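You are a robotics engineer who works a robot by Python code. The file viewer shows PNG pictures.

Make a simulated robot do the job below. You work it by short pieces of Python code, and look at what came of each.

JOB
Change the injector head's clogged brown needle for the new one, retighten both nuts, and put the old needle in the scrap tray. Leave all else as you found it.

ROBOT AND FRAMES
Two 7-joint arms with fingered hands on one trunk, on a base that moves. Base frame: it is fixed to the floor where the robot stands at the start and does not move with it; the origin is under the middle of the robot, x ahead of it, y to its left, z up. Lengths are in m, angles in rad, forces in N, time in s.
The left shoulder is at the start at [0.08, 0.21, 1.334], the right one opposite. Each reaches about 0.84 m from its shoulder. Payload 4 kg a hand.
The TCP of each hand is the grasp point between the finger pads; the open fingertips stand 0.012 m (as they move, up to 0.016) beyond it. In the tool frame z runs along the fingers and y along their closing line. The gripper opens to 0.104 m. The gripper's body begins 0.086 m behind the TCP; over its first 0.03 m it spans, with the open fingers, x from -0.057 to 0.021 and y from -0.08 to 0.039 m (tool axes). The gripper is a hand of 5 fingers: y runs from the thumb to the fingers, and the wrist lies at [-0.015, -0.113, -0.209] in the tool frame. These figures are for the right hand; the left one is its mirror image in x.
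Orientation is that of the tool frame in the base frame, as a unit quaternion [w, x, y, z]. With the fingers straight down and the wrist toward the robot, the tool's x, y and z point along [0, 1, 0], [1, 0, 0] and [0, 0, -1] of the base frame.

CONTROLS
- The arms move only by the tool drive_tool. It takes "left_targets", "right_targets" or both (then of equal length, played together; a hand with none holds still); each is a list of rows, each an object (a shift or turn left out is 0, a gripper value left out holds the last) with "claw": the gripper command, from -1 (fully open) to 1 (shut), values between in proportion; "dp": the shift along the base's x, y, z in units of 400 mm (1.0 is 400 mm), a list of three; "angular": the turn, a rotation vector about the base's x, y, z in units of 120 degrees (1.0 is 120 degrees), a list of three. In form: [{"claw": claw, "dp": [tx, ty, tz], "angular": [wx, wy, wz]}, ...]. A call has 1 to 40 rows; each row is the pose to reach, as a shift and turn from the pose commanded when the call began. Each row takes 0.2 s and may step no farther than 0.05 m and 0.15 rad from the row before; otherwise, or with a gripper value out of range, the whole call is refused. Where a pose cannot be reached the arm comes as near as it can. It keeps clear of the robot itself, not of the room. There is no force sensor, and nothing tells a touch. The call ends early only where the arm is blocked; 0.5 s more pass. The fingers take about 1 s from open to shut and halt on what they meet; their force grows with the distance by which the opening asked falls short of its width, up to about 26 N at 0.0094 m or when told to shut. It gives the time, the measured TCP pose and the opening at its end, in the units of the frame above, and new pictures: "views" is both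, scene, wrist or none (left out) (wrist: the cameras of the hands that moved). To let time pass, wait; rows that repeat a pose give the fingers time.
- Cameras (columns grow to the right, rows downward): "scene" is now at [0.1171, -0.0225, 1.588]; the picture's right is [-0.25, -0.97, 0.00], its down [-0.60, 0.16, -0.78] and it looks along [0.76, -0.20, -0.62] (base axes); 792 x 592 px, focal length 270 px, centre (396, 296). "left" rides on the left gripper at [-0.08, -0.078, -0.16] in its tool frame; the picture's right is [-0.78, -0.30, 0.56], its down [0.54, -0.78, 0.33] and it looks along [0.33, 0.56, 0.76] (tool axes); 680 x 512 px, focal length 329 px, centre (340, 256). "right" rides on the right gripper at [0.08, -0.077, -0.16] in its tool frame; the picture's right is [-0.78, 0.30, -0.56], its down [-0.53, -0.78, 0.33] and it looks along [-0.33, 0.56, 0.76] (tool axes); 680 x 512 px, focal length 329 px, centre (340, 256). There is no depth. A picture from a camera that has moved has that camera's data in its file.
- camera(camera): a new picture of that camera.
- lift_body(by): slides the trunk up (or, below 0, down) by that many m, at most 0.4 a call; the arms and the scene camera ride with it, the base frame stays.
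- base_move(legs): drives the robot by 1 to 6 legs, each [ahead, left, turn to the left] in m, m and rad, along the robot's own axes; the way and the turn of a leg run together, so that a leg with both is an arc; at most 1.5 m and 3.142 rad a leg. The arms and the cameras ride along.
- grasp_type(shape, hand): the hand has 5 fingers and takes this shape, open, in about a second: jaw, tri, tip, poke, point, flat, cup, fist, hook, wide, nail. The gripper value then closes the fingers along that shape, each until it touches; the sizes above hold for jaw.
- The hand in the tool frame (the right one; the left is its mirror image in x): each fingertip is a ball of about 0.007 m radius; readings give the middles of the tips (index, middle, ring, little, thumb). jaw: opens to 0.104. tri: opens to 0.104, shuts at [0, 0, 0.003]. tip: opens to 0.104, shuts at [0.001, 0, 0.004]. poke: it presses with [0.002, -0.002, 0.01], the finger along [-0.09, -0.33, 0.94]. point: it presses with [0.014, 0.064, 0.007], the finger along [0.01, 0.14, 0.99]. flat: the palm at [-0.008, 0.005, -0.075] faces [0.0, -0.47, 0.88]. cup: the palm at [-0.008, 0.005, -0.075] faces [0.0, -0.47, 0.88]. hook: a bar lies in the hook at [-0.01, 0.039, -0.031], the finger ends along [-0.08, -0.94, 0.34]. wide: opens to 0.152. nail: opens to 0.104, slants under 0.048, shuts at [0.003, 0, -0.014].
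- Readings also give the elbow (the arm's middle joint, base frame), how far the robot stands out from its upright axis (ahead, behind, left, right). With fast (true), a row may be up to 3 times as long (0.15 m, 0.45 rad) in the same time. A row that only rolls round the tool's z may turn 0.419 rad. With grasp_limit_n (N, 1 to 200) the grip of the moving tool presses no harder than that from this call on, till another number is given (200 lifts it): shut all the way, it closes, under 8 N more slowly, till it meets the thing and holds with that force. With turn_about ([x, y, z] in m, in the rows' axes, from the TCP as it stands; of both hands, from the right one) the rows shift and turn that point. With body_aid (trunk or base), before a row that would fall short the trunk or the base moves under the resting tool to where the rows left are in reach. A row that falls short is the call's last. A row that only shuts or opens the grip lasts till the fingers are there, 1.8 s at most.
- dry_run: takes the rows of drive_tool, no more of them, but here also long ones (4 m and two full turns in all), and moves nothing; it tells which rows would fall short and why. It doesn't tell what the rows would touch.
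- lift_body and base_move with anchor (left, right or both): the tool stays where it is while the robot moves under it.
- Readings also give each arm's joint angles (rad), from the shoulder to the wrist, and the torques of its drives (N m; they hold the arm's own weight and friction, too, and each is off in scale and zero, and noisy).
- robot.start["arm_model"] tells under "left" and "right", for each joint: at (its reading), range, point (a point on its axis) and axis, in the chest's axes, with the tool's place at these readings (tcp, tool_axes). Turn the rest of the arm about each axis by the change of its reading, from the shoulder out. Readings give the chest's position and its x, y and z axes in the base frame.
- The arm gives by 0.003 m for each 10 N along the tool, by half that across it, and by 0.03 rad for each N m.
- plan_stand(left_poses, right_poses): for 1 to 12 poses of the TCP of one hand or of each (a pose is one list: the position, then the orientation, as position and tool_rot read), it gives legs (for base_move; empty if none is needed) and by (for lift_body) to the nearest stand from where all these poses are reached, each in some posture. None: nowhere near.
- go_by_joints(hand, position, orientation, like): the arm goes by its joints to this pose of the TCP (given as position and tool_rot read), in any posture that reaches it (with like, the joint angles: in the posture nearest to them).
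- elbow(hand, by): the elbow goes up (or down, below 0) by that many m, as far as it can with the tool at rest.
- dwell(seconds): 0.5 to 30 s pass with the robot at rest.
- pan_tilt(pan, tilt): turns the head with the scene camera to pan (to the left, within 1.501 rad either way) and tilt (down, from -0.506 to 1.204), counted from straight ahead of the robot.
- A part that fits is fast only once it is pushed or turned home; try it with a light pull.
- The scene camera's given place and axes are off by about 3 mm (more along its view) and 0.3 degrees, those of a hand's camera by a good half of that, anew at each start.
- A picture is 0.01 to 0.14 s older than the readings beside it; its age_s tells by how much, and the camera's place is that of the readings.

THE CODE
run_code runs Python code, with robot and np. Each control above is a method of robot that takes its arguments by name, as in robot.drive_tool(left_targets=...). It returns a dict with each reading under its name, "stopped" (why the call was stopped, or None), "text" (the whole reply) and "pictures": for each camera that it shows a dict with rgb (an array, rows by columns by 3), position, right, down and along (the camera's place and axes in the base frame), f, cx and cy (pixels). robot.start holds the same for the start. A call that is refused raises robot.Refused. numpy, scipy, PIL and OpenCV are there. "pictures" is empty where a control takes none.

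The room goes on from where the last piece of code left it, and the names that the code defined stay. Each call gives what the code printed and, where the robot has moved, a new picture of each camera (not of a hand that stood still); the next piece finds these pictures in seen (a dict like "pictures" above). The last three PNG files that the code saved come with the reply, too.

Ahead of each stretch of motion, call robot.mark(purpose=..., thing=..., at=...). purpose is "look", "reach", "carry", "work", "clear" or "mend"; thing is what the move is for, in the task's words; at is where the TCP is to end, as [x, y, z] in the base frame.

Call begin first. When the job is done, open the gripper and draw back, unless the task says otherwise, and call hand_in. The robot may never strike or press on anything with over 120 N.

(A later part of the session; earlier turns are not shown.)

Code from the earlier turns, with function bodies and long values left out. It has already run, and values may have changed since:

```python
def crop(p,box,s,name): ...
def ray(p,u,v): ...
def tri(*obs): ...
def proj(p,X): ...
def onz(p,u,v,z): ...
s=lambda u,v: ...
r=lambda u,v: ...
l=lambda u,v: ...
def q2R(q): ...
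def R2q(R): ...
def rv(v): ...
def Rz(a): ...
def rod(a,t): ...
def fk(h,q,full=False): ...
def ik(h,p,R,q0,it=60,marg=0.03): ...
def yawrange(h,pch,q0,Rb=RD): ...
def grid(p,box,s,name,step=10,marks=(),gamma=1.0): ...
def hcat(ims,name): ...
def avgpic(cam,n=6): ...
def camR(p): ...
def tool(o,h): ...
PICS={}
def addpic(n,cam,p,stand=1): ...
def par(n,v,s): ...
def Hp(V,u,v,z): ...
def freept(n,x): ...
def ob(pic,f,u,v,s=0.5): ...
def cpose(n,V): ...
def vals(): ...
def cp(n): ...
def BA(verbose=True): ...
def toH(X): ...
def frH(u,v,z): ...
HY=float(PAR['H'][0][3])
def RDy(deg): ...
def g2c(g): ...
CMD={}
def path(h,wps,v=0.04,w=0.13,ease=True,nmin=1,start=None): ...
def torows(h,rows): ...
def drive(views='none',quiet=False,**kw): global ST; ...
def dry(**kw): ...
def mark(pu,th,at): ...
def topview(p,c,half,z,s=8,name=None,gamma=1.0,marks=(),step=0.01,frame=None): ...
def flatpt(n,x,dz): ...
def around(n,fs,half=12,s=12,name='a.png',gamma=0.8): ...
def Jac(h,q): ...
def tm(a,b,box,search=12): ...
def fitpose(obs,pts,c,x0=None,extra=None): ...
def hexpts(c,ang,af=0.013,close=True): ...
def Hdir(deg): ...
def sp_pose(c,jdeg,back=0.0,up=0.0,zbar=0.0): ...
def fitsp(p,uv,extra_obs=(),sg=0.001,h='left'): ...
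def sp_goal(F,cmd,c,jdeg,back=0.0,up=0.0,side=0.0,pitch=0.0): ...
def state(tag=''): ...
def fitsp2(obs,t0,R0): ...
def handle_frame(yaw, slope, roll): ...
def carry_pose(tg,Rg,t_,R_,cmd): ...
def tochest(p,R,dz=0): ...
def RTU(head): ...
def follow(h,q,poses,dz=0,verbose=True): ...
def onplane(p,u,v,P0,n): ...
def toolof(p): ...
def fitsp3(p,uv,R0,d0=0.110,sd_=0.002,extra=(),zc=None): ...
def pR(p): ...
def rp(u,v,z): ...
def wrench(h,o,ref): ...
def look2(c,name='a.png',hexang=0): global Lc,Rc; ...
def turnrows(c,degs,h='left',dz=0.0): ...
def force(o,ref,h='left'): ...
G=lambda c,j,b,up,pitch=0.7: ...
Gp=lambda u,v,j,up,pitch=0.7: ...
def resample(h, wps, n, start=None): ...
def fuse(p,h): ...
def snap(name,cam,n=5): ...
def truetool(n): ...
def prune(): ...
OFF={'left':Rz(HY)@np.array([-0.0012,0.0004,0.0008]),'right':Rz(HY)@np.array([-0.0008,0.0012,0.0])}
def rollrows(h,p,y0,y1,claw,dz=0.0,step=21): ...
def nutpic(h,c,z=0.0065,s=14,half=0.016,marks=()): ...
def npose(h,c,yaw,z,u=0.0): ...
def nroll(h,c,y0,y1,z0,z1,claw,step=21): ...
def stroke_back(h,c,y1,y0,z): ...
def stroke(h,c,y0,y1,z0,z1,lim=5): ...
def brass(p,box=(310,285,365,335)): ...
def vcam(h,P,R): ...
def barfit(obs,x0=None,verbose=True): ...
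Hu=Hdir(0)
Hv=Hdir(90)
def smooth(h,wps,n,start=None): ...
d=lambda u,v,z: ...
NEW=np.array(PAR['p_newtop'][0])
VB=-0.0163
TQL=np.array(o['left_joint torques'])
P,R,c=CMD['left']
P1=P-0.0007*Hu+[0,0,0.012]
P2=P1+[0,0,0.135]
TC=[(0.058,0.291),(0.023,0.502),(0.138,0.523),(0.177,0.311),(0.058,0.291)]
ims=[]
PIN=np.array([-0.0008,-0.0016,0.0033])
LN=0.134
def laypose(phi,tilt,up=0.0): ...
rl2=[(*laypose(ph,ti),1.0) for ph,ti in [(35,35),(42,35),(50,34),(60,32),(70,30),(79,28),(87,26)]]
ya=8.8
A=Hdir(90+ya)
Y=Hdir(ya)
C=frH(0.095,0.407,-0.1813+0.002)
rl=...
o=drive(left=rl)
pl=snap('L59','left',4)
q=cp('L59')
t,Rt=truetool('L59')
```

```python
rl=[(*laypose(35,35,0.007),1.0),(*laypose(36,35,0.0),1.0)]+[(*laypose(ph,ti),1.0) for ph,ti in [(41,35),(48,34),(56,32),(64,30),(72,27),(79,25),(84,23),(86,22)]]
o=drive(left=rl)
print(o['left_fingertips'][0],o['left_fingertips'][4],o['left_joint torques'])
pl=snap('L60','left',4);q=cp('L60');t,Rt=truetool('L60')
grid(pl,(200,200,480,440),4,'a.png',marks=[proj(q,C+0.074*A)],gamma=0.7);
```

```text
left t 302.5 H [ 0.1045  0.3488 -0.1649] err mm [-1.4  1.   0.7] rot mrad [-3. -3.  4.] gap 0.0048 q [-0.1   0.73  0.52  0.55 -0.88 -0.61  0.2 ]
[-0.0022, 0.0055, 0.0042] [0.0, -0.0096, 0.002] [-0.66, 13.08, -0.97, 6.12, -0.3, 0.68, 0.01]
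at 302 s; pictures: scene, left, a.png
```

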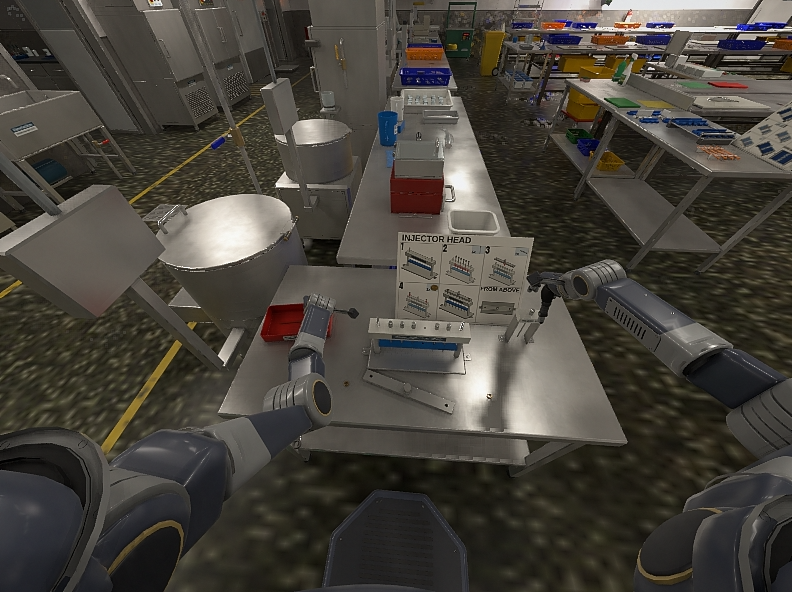

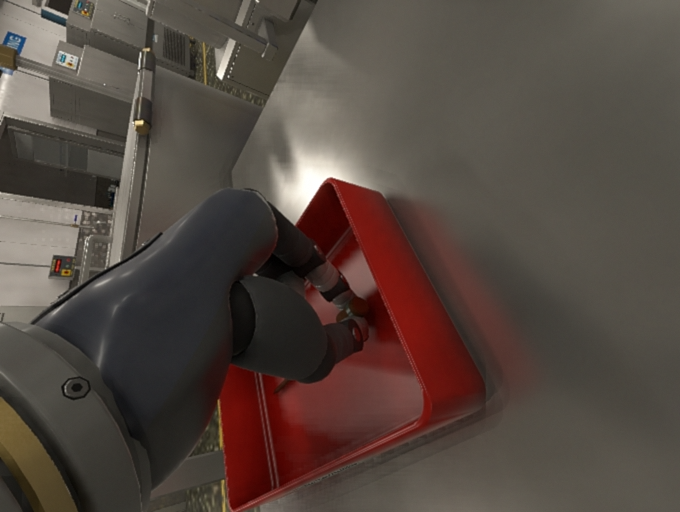

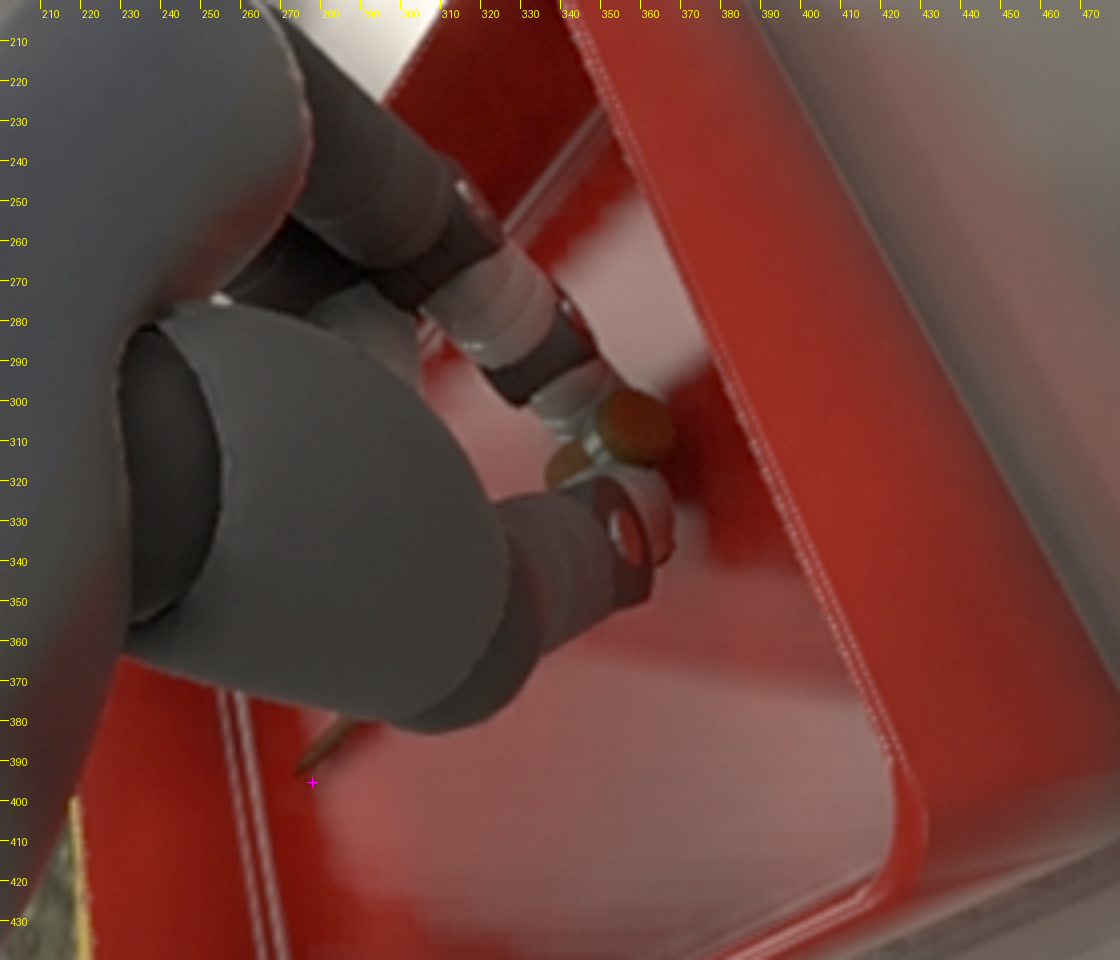

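```python
P,R,c=CMD['left'];Pd=P+[0,0,-0.0025]
o=drive(left=[(Pd,R,1.0)],quiet=True)
mark('clear','brown needle',frH(-0.05,0.20,0.04))
o=drive(left=[(Pd,R,g2c(0.010)),(Pd,R,g2c(0.018)),(Pd,R,g2c(0.028)),(Pd+[0,0,0.006],R,g2c(0.032)),(Pd+[0,0,0.025],R,g2c(0.034)),(Pd+[0,0,0.05]-0.003*Hu,rv(np.radians(18)*Y)@RDy(7),g2c(0.036))])
pl=snap('L61','left',3)
grid(pl,(230,200,510,440),4,'a.png',gamma=0.7);
```

```text
left t 305.5 H [ 0.1013  0.3459 -0.1176] err mm [-1.6 -1.9  0.5] rot mrad [-3. -3. -1.] gap 0.0371 q [-0.16  0.7   0.61  0.82 -0.61 -0.76 -0.13]
at 306 s; pictures: scene, left, a.png
```

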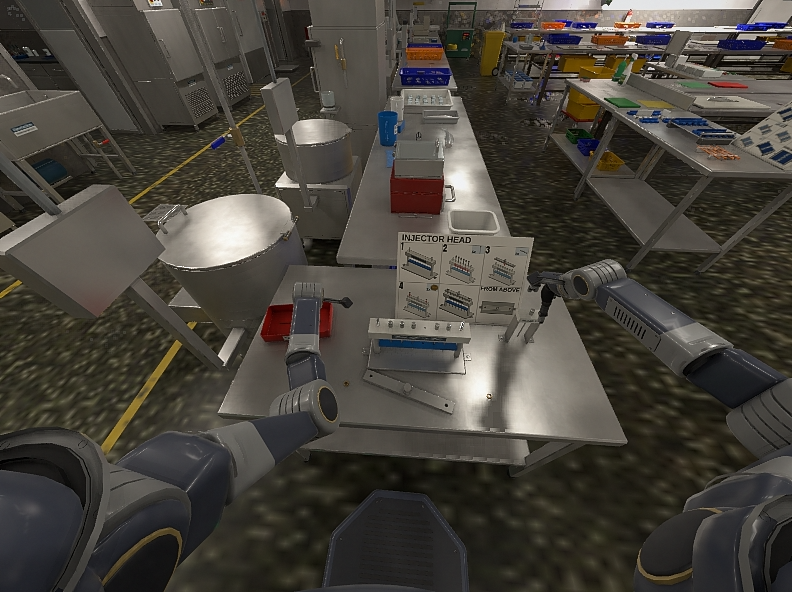

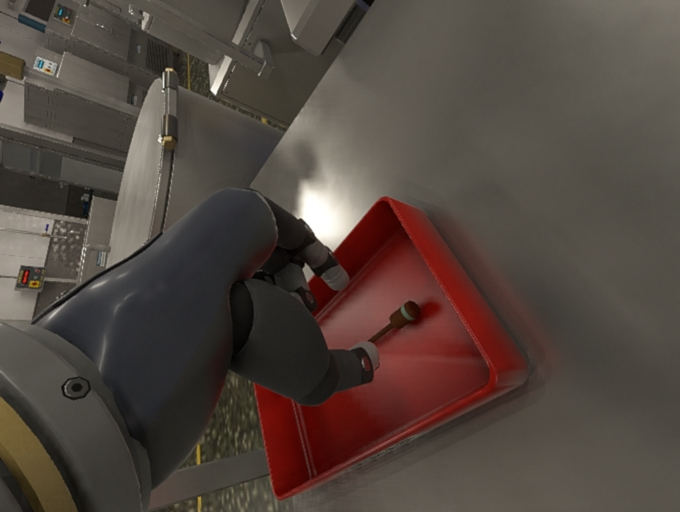

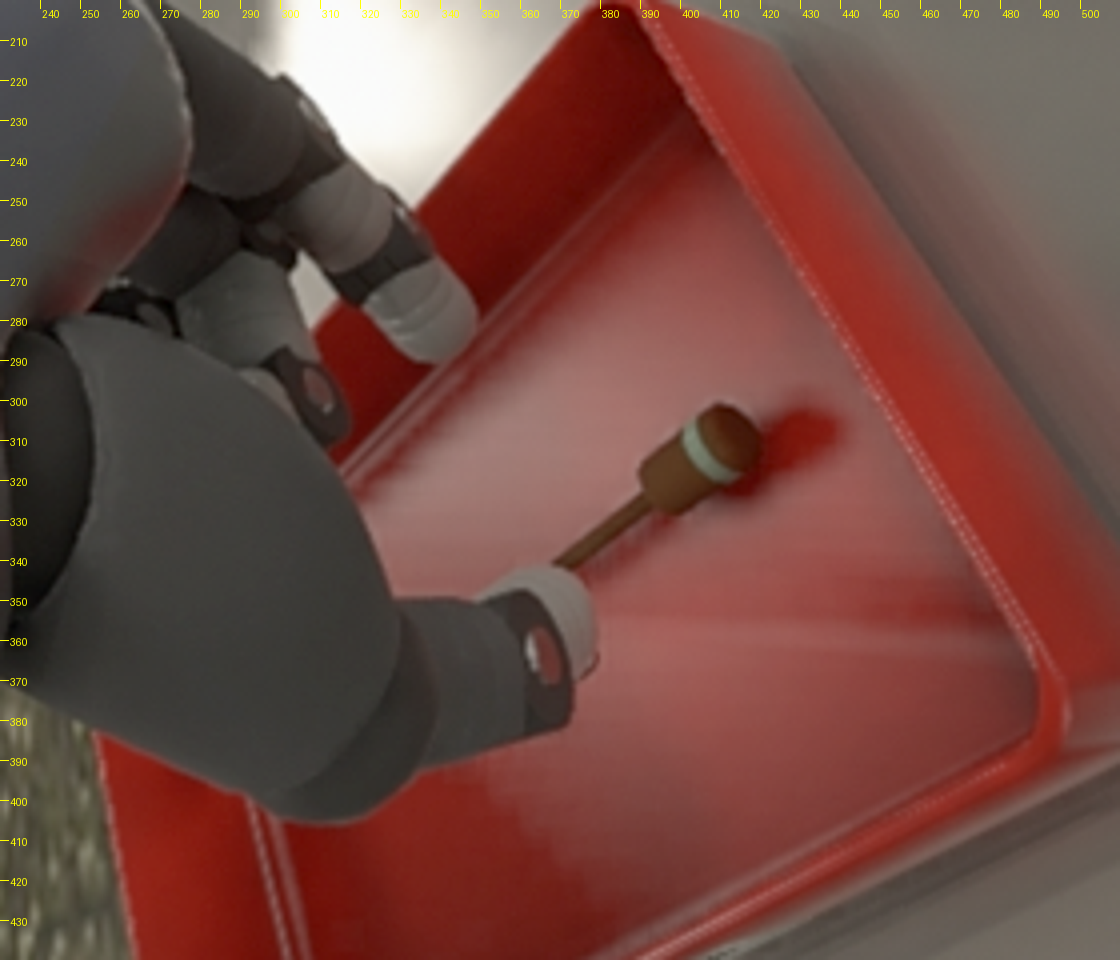

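```python
p=cp('R22');q=cp('L58');r13=cp('R13')
hcat([grid(q,(570,50,610,90),12,None,5,marks=[proj(q,NEW)]),grid(r13,(590,105,640,155),10,None,5,marks=[proj(r13,NEW)])],'a.png')
print(proj(q,NEW),proj(r13,NEW),proj(p,NEW))
```

```text
[589.5097  70.2482] [620.9494 127.8018] [305.161  326.7519]
at 306 s; pictures: a.png
```

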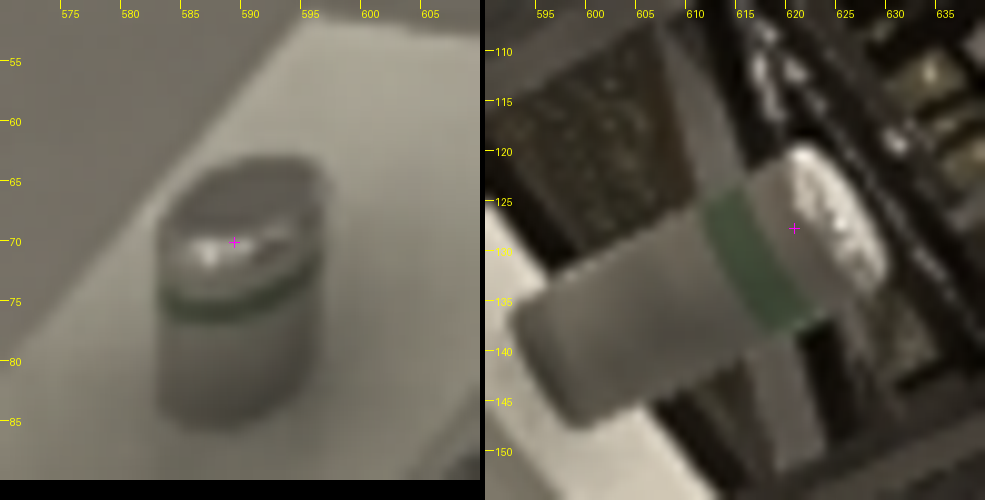

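```python
NEWT,e=tri((p,306.2,325.4),(q,590.3,66.6),(r13,626,126));print(toH(NEWT),e)
t,Rt=truetool('R22');X=onz(p,306.2,325.4,NEWT[2]);xt=Rt.T@(X-t);print(toH(X),xt)
mark('reach','new needle',NEWT+[0,0,-0.006])
ST=robot.grasp_type(shape='tip',hand='right');CMD['right'][2]=-1.0
P,R,c=CMD['right'];Pn=P+R@np.array([xt[0]-0.0006,xt[1]+0.0012,0]);Pn[2]+=0.0033-(xt[2]+0.0100)
print(toH(Pn))
WAITL=(frH(-0.05,0.20,0.04),RDy(-18))
rl=smooth('left',[(frH(0.06,0.32,-0.05),rv(np.radians(9)*Y)@RDy(-2),None),(*WAITL,g2c(0.04))],11)
rr=smooth('right',[(Pn+[0,0,0.02],R,g2c(0.04)),(Pn+[0,0,0.008],R,g2c(0.027)),(Pn,R,g2c(0.023))],11)
dry(left=rl,right=rr)
o=drive(left=rl,right=rr)
TQR=np.array(o['right_joint torques']);print(o['right_fingertips'][0],o['right_fingertips'][4])
pr=snap('R23','right',3);pl=snap('L62','left',3)
grid(pr,(280,260,390,370),8,'a.png');
```

```text
[ 0.0791 -0.3294 -0.025 ] [0.0011, 0.001, 0.0004]
[ 0.0791 -0.3282 -0.025 ] [-0.0002 -0.0004  0.0288]
[ 0.0811 -0.3313 -0.0319]
every row is in reach
left fingertips at the last pose, as now bent (base frame): [[0.862, 0.191, 1.018], [0.834, 0.201, 1.069], [0.831, 0.217, 1.078], [0.83, 0.228, 1.084], [0.811, 0.192, 1.019]]
right fingertips at the last pose, as now bent (base frame): [[1.175, -0.263, 0.947], [1.117, -0.286, 0.992], [1.117, -0.302, 1.005], [1.118, -0.313, 1.012], [1.061, -0.289, 0.948]]
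left t 309.1 H [-0.0517  0.2006  0.041 ] err mm [-1.7  0.6  1. ] rot mrad [-0. -0.  1.] gap 0.0407 q [-0.5   0.39  0.65  1.85  0.05 -1.59 -0.47]
right t 309.1 H [ 0.0793 -0.3301 -0.0316] err mm [-1.8  1.2  0.3] rot mrad [ 2. -3.  3.] gap 0.0226 q [ 0.91  1.2  -1.65  1.08  1.01 -0.72  0.44]
[0.0, 0.0179, 0.0042] [0.0004, -0.0201, 0.0028]
at 309 s; pictures: scene, right, left, a.png
```

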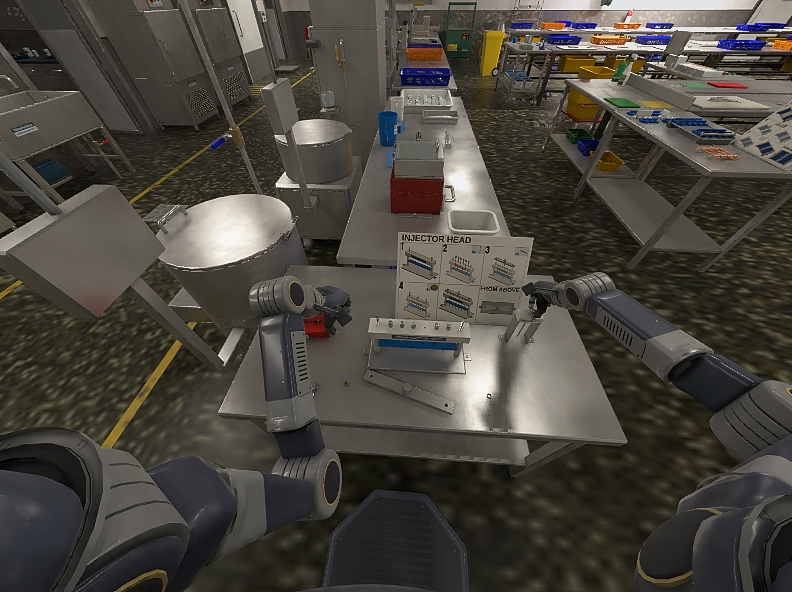

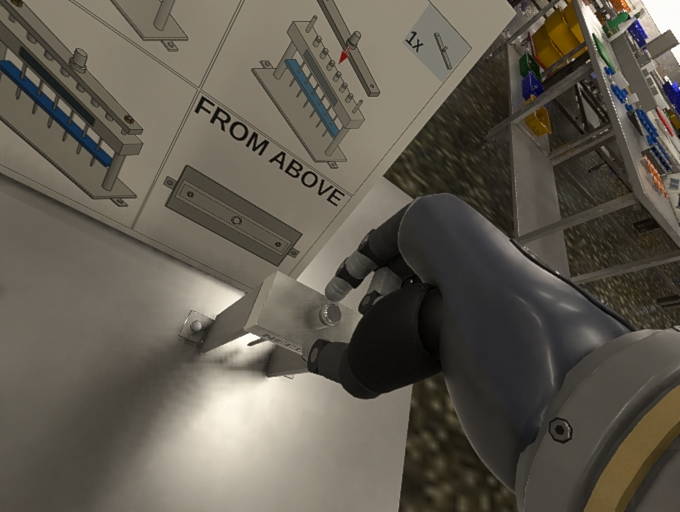

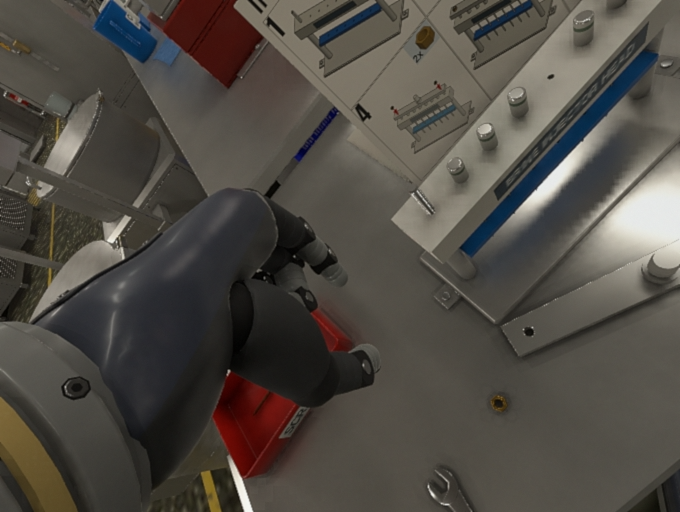

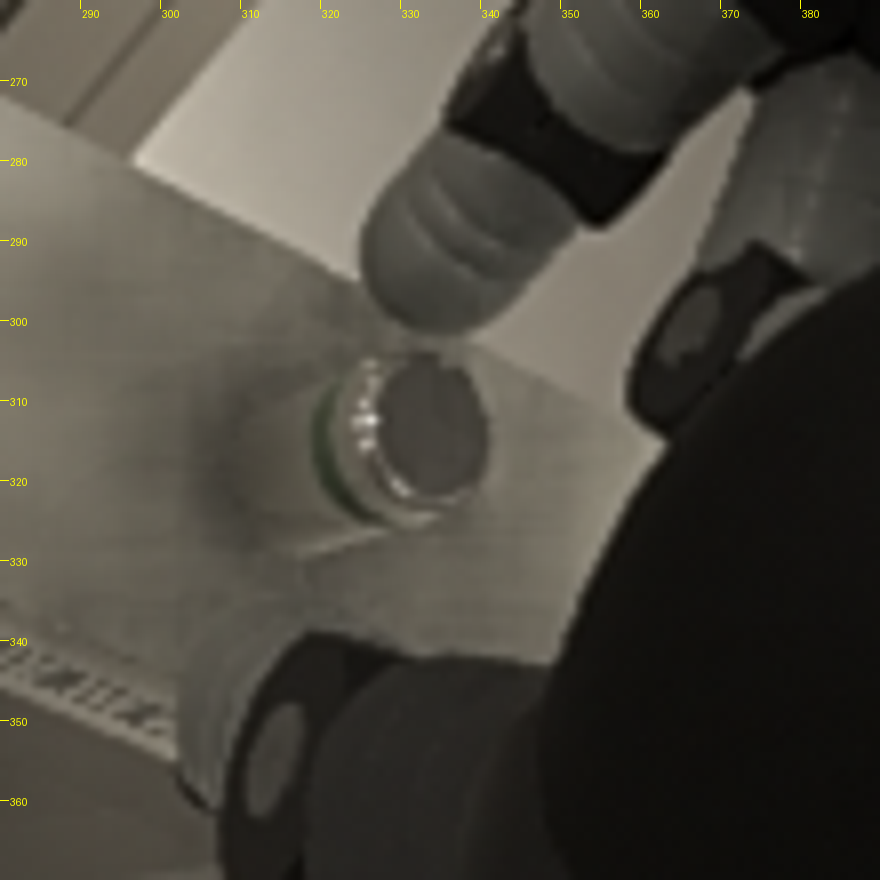

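```python
p=cp('R23');t,Rt=truetool('R23');print(toH(t))
for z in (-0.0262,-0.025,-0.024):
    X=onz(p,333.8,313.2,frH(0,0,z)[2]);print(toH(X),Rt.T@(X-t))
X,e=tri((p,333.8,313.2),(r13,626,126));print(toH(X),Rt.T@(X-t),e)
tp=np.array(ST['right_fingertips']);print([proj(p,t+Rt@tp[i]).round(1) for i in (0,4)])
```

```text
[ 0.0791 -0.3296 -0.0316]
[ 0.0795 -0.3288 -0.0262] [ 0.0009  0.0004 -0.0054]
[ 0.079  -0.3281 -0.025 ] [ 0.0015 -0.0002 -0.0066]
[ 0.0785 -0.3276 -0.024 ] [ 0.002  -0.0007 -0.0076]
[ 0.0788 -0.3289 -0.0253] [ 0.0007 -0.0003 -0.0063] [0.0006, 0.0006]
[array([335.2, 292.5]), array([315.1, 348.6])]
at 309 s; pictures: none, as the robot has not moved
```

```python
P,R,c=CMD['right'];Pn=P+R@np.array([0.0006,0.0007,0])
o=drive(right=[(Pn,R,c),(Pn,R,1.0)],grasp_limit_n=6)
print(o['right_fingertips'][0],o['right_fingertips'][4],force(o,TQR,'right'))
pr0=snap('R24','right',3)
mark('carry','new needle',frH(0,VB,-0.018))
o=drive(right=[(Pn+[0,0,z],R,1.0) for z in (0.002,0.006,0.013,0.022)])
print(o['right_fingertips'][0],o['right_fingertips'][4],force(o,TQR,'right'))
pr=snap('R25','right',3)
hcat([grid(pr0,(280,270,380,370),6.5,None),grid(pr,(280,270,380,370),6.5,None)],'a.png');
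```

```text
right t 310.8 H [ 0.0813 -0.3289 -0.0315] err mm [-0.5  2.   0.4] rot mrad [ 2. -3.  3.] gap 0.0076 q [ 0.91  1.2  -1.65  1.07  1.01 -0.72  0.44]
[0.0009, 0.0094, 0.004] [-0.0002, -0.0119, 0.0025] [0.2 0.2 0.3]
right t 312.0 H [ 0.0794 -0.3298 -0.0097] err mm [-2.4  1.   0.2] rot mrad [ 3. -5.  3.] gap 0.0072 q [ 0.92  1.23 -1.63  1.12  1.02 -0.76  0.44]
[0.0022, 0.0103, 0.0039] [-0.0002, -0.0119, 0.0025] [-0.   0.5  0.4]
at 312 s; pictures: scene, right, a.png
```

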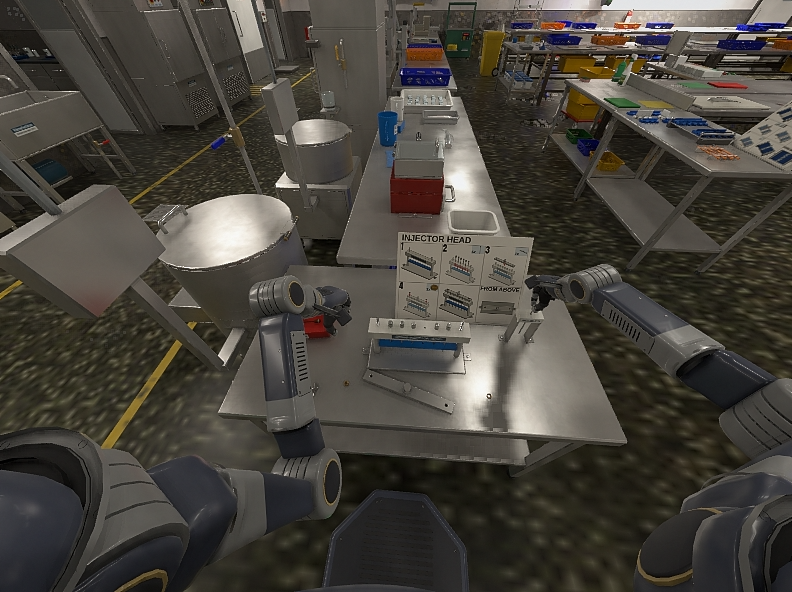

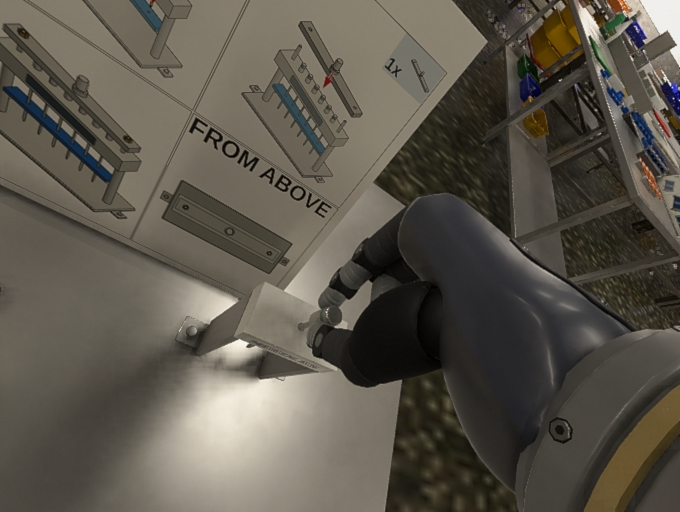

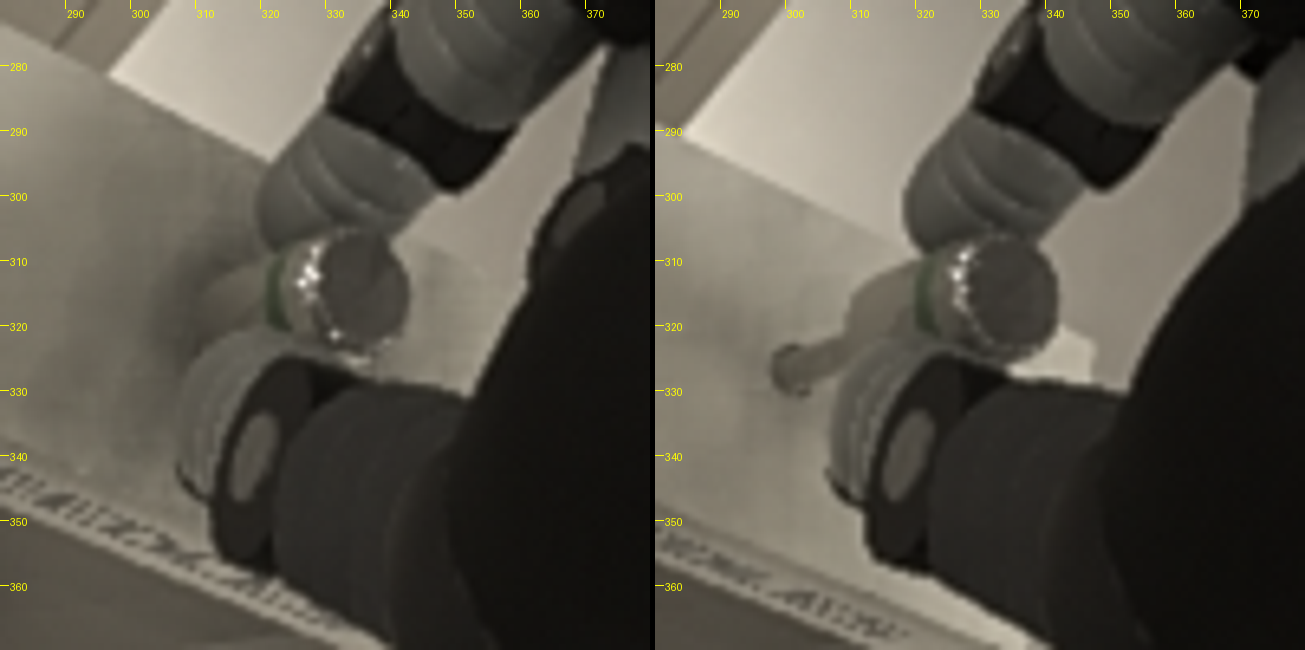

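```python
P,R,c=CMD['right'];RI=RDy(10);PINR=np.array([0.0010,-0.0010,0])
PH=frH(0,VB,0.116)-RI@PINR-OFF['right']
Pup=P.copy();Pup[2]=frH(0,0,0.105)[2]
r1=smooth('right',[(Pup,R,1.0),(Pup+[0,0,0.02],R,1.0),(frH(0.066,-0.28,0.158),RDy(-3),1.0),(frH(0.012,-0.08,0.160),RDy(8),1.0),(PH+[0,0,0.026],RI,1.0),(PH,RI,1.0)],26)
print(np.array([toH(r[0]) for r in r1]).round(3).tolist())
dry(right=r1)
o=drive(right=r1)
print(o['right_fingertips'][0],o['right_fingertips'][4])
pr=snap('R26','right',6);pl=snap('L63','left',6);p=cp('R26');q=cp('L63')
HOLE=frH(0,VB,-0.0323)
grid(pr,(225,295,355,375),9,'a.png',marks=[proj(p,HOLE)],gamma=0.8);grid(pl,(500,0,600,100),9,'b.png',marks=[proj(q,HOLE)],gamma=0.8);
```

```text
[[0.082, -0.331, -0.008], [0.082, -0.331, -0.001], [0.082, -0.331, 0.009], [0.082, -0.331, 0.023], [0.082, -0.331, 0.04], [0.082, -0.331, 0.06], [0.082, -0.331, 0.084], [0.082, -0.331, 0.11], [0.081, -0.328, 0.133], [0.074, -0.307, 0.15], [0.066, -0.281, 0.158], [0.059, -0.258, 0.159], [0.052, -0.234, 0.159], [0.045, -0.209, 0.159], [0.038, -0.184, 0.16], [0.031, -0.159, 0.16], [0.024, -0.133, 0.16], [0.018, -0.108, 0.16], [0.013, -0.083, 0.16], [0.008, -0.056, 0.158], [0.004, -0.032, 0.152], [0.003, -0.02, 0.145], [0.002, -0.018, 0.137], [0.002, -0.018, 0.126], [0.002, -0.018, 0.119], [0.002, -0.018, 0.116]]
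every row is in reach
right fingertips at the last pose, as now bent (base frame): [[0.959, 0.006, 1.094], [0.952, -0.009, 1.156], [0.959, -0.025, 1.164], [0.963, -0.036, 1.168], [0.941, -0.006, 1.095]]
right t 317.6 H [ 0.0019 -0.0165  0.1166] err mm [-0.5  1.9  0.9] rot mrad [-3. -5. -2.] gap 0.0077 q [ 0.46  1.49 -1.59  1.62  0.92 -1.21  1.09]
[0.0022, 0.0103, 0.0039] [0.0007, -0.0122, 0.0034]
at 318 s; pictures: scene, right, a.png, b.png
```

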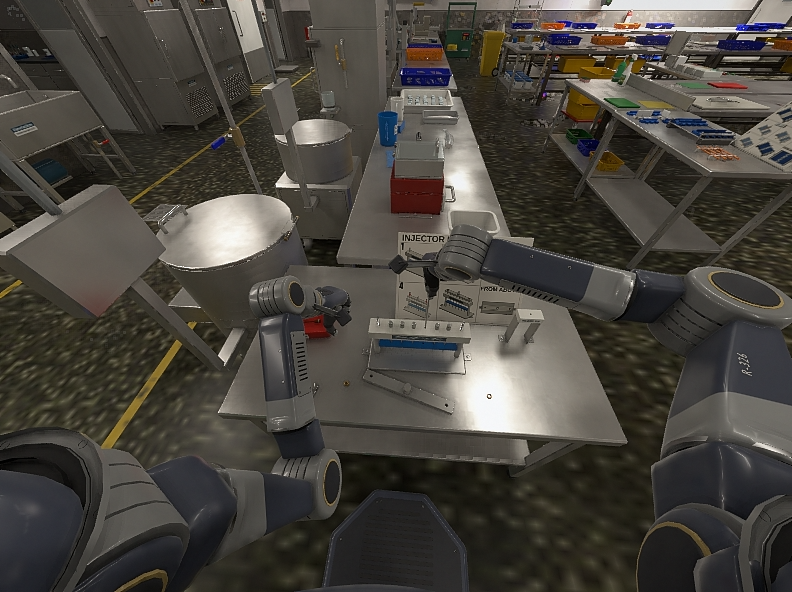

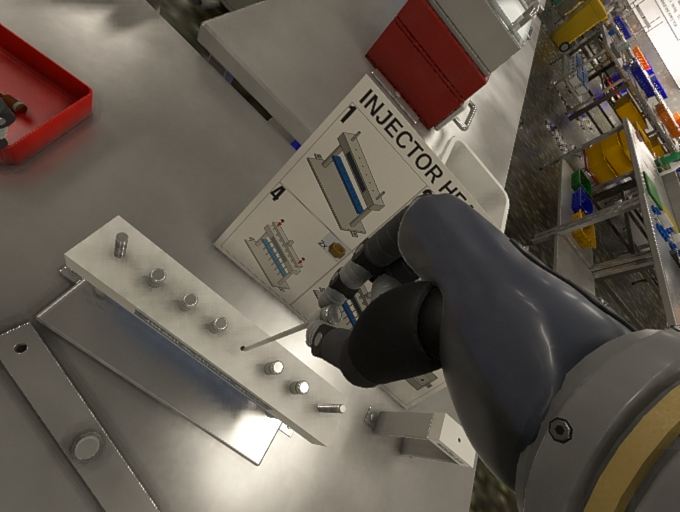

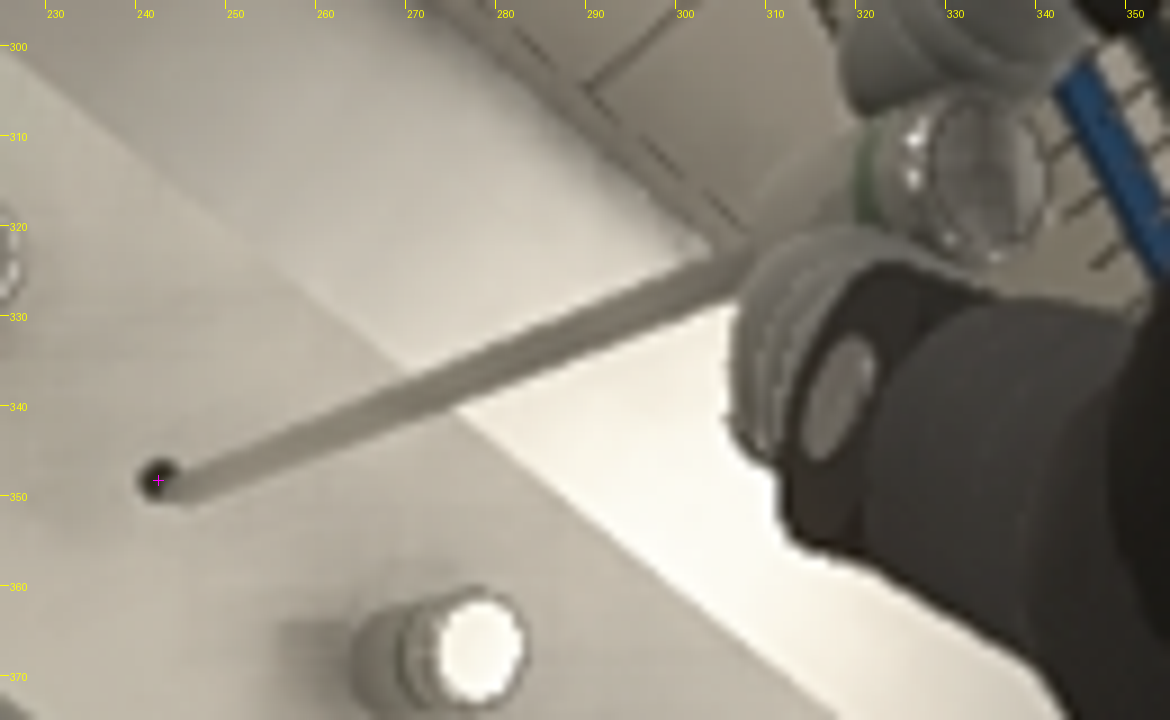

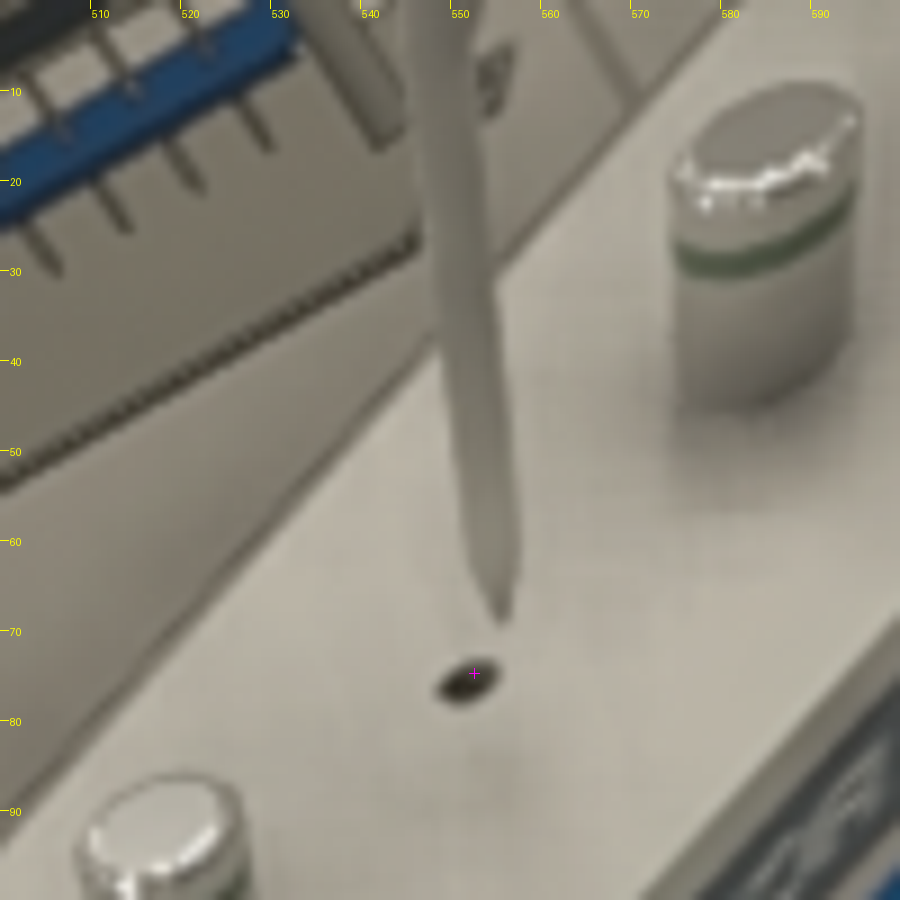

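```python
t,Rt=truetool('R26')
TIP,e=tri((p,243.3,350.3),(q,556.5,68.3));print('tip',toH(TIP),e,Rt.T@(TIP-t))
# hub top on its ray at tool z=-0.0063
o_,d_=ray(p,334.2,314.3);s=((t+Rt@[0,0,-0.0063]-o_)@Rt[:,2])/(d_@Rt[:,2]);TOP=o_+s*d_
print('top',toH(TOP),Rt.T@(TOP-t),'len',np.linalg.norm(TOP-TIP))
ax=(TIP-TOP)/np.linalg.norm(TIP-TOP);print('axis H',Rz(-HY)@ax,np.degrees(Rz(-HY)@ax).round(2))
for s in (0.02,0.04,0.05): print(proj(q,TIP-ax*s)+[-0.7,1.0],proj(p,TIP-ax*s))
```

```text
tip [-0.0031 -0.0164 -0.0252] [0.0002, 0.0002] [ 0.0011 -0.0052  0.1413]
top [ 0.0006 -0.0156  0.1225] [ 0.0009 -0.0005 -0.0063] len 0.14771112565022454
axis H [-0.0254 -0.006  -0.9997] [ -1.45  -0.34 -57.28]
[553.1807  46.8988] [251.4543 347.2264]
[550.4764  21.2519] [260.5339 343.6134]
[548.9742   7.0047] [265.463 341.652]
at 318 s; pictures: none, as the robot has not moved
```

```python
P,R,c=CMD['right'];Q=rv(np.cross(ax,[0,0,-1.]))
goal=HOLE+[0,0,0.003];tn=goal+Q@(t-TIP)
P1=P+(tn-t);R1=Q@R
print(toH(P1)-toH(P))
o=drive(right=[(P+(P1-P)*0.6,rv(0.6*np.cross(ax,[0,0,-1.]))@R,1.0),(P1,R1,1.0)])
pr=snap('R27','right',6);pl=snap('L64','left',6);p=cp('R27');q=cp('L64')
hcat([grid(pr,(225,325,275,375),12,None,5,marks=[proj(p,HOLE)],gamma=0.8),grid(pl,(527,40,577,90),12,None,5,marks=[proj(q,HOLE)],gamma=0.8)],'a.png');
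```

```text
[-0.0005 -0.0007 -0.004 ]
right t 318.5 H [ 0.0006 -0.018   0.1116] err mm [-1.3  1.1 -0.1] rot mrad [ 4.  2. -2.] gap 0.0075 q [ 0.48  1.5  -1.61  1.64  0.9  -1.19  1.12]
at 318 s; pictures: scene, right, a.png
```

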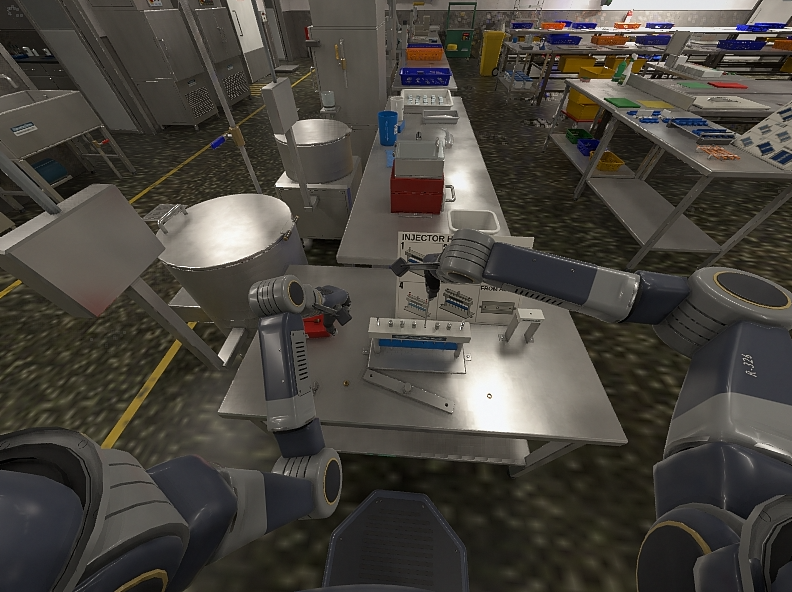

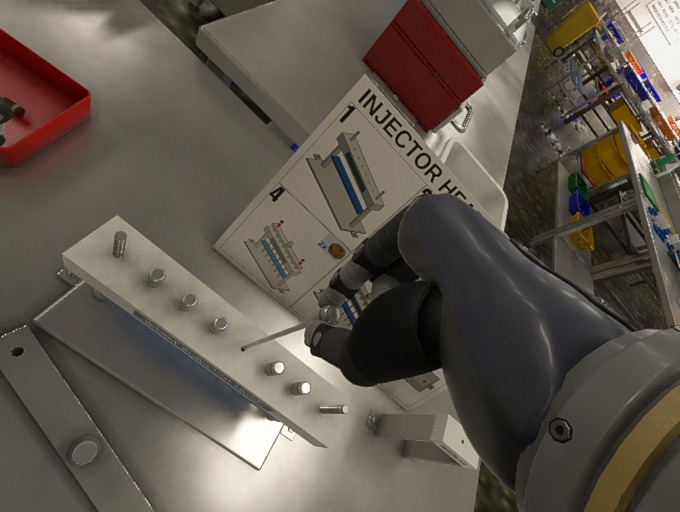

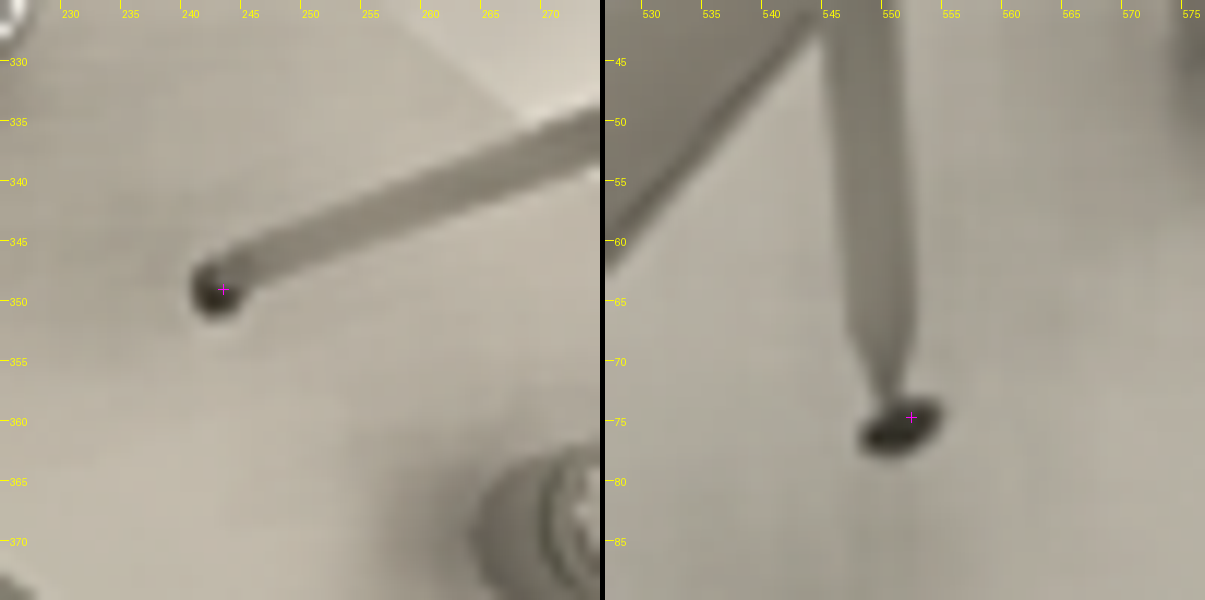

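```python
P,R,c=CMD['right'];PI=P-0.0004*Hu;TQR=np.array(ST['right_joint torques'])
o=drive(right=[(PI+[0,0,-z],R,1.0) for z in (0.002,0.005,0.009,0.014)])
pr=snap('R28','right',4);pl=snap('L65','left',4);p=cp('R28')
print(o['right_fingertips'][0],o['right_fingertips'][4],tm(PICS['R27'][1],pr,(320,303,345,326),5))
hcat([grid(pr,(225,295,355,375),5,None,10,gamma=0.8),grid(pl,(520,20,585,100),5,None,10,gamma=0.8)],'a.png');
```

```text
right t 319.8 H [-0.0008 -0.0183  0.0978] err mm [-2.3  0.8  0.1] rot mrad [ 4.  2. -2.] gap 0.0075 q [ 0.48  1.46 -1.64  1.64  0.86 -1.17  1.13]
[0.0022, 0.0103, 0.0039] [0.0015, -0.0116, 0.0033] (array([-0.02,  0.09]), 0.79)
at 320 s; pictures: scene, right, a.png
```

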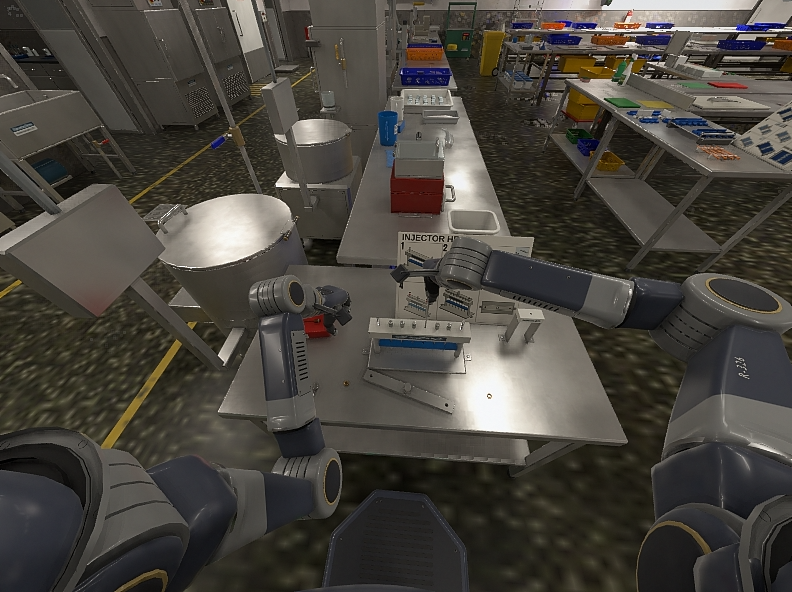

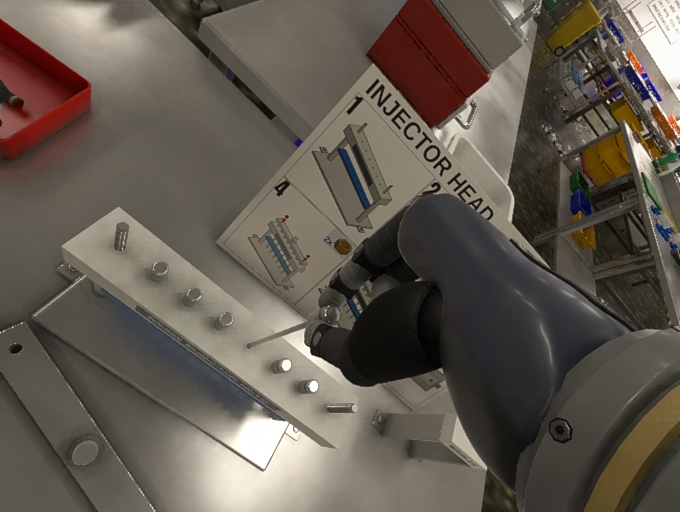

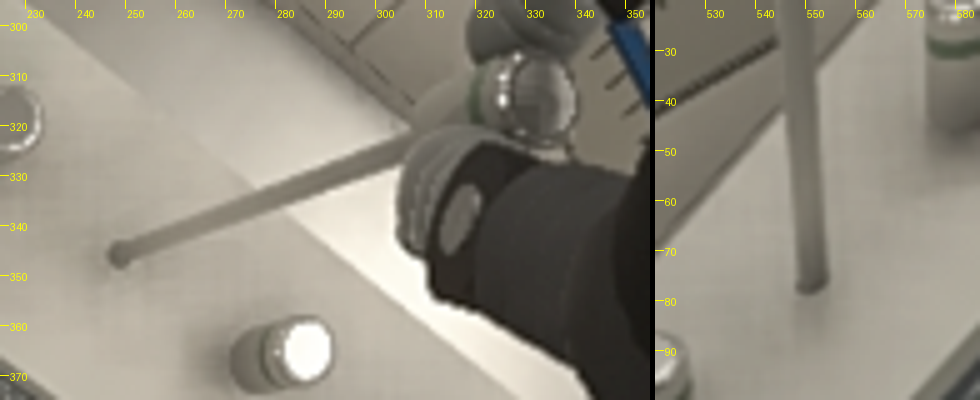

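```python
t,Rt=truetool('R28');print(toH(t+Rt@[0.0009,-0.0005,-0.0063]))
P,R,c=CMD['right'];PI=P+0.0004*Hu+0.0005*Hv
o=drive(right=[(PI+[0,0,-z],R,1.0) for z in (0.006,0.016,0.028,0.040,0.051,0.059,0.064,0.068,0.072,0.077,0.082)])
pr=snap('R29','right',4);pl=snap('L66','left',4);p=cp('R29')
print(o['right_fingertips'][0],o['right_fingertips'][4],force(o,TQR,'right'))
t,Rt=truetool('R29');print(toH(t+Rt@[0.0009,-0.0005,-0.0063]))
hcat([grid(PICS['R28'][1],(265,285,365,365),6,None,10,gamma=0.8),grid(pr,(265,285,365,365),6,None,10,gamma=0.8)],'a.png');
ps=snap('S66','scene',6);grid(ps,(385,295,475,385),9,'b.png');
```

```text
[-0.0024 -0.017   0.1038]
right t 323.0 H [ 0.0018 -0.0173  0.0169] err mm [-0.1  1.3  1.2] rot mrad [ 2. -2. -2.] gap 0.0068 q [ 0.46  1.31 -1.77  1.56  0.67 -1.04  1.2 ]
[0.0022, 0.0103, 0.0039] [0.001, -0.0124, 0.0028] [-0.8 -0.6  1.1]
[ 0.0002 -0.0163  0.0226]
at 323 s; pictures: scene, right, a.png, b.png
```

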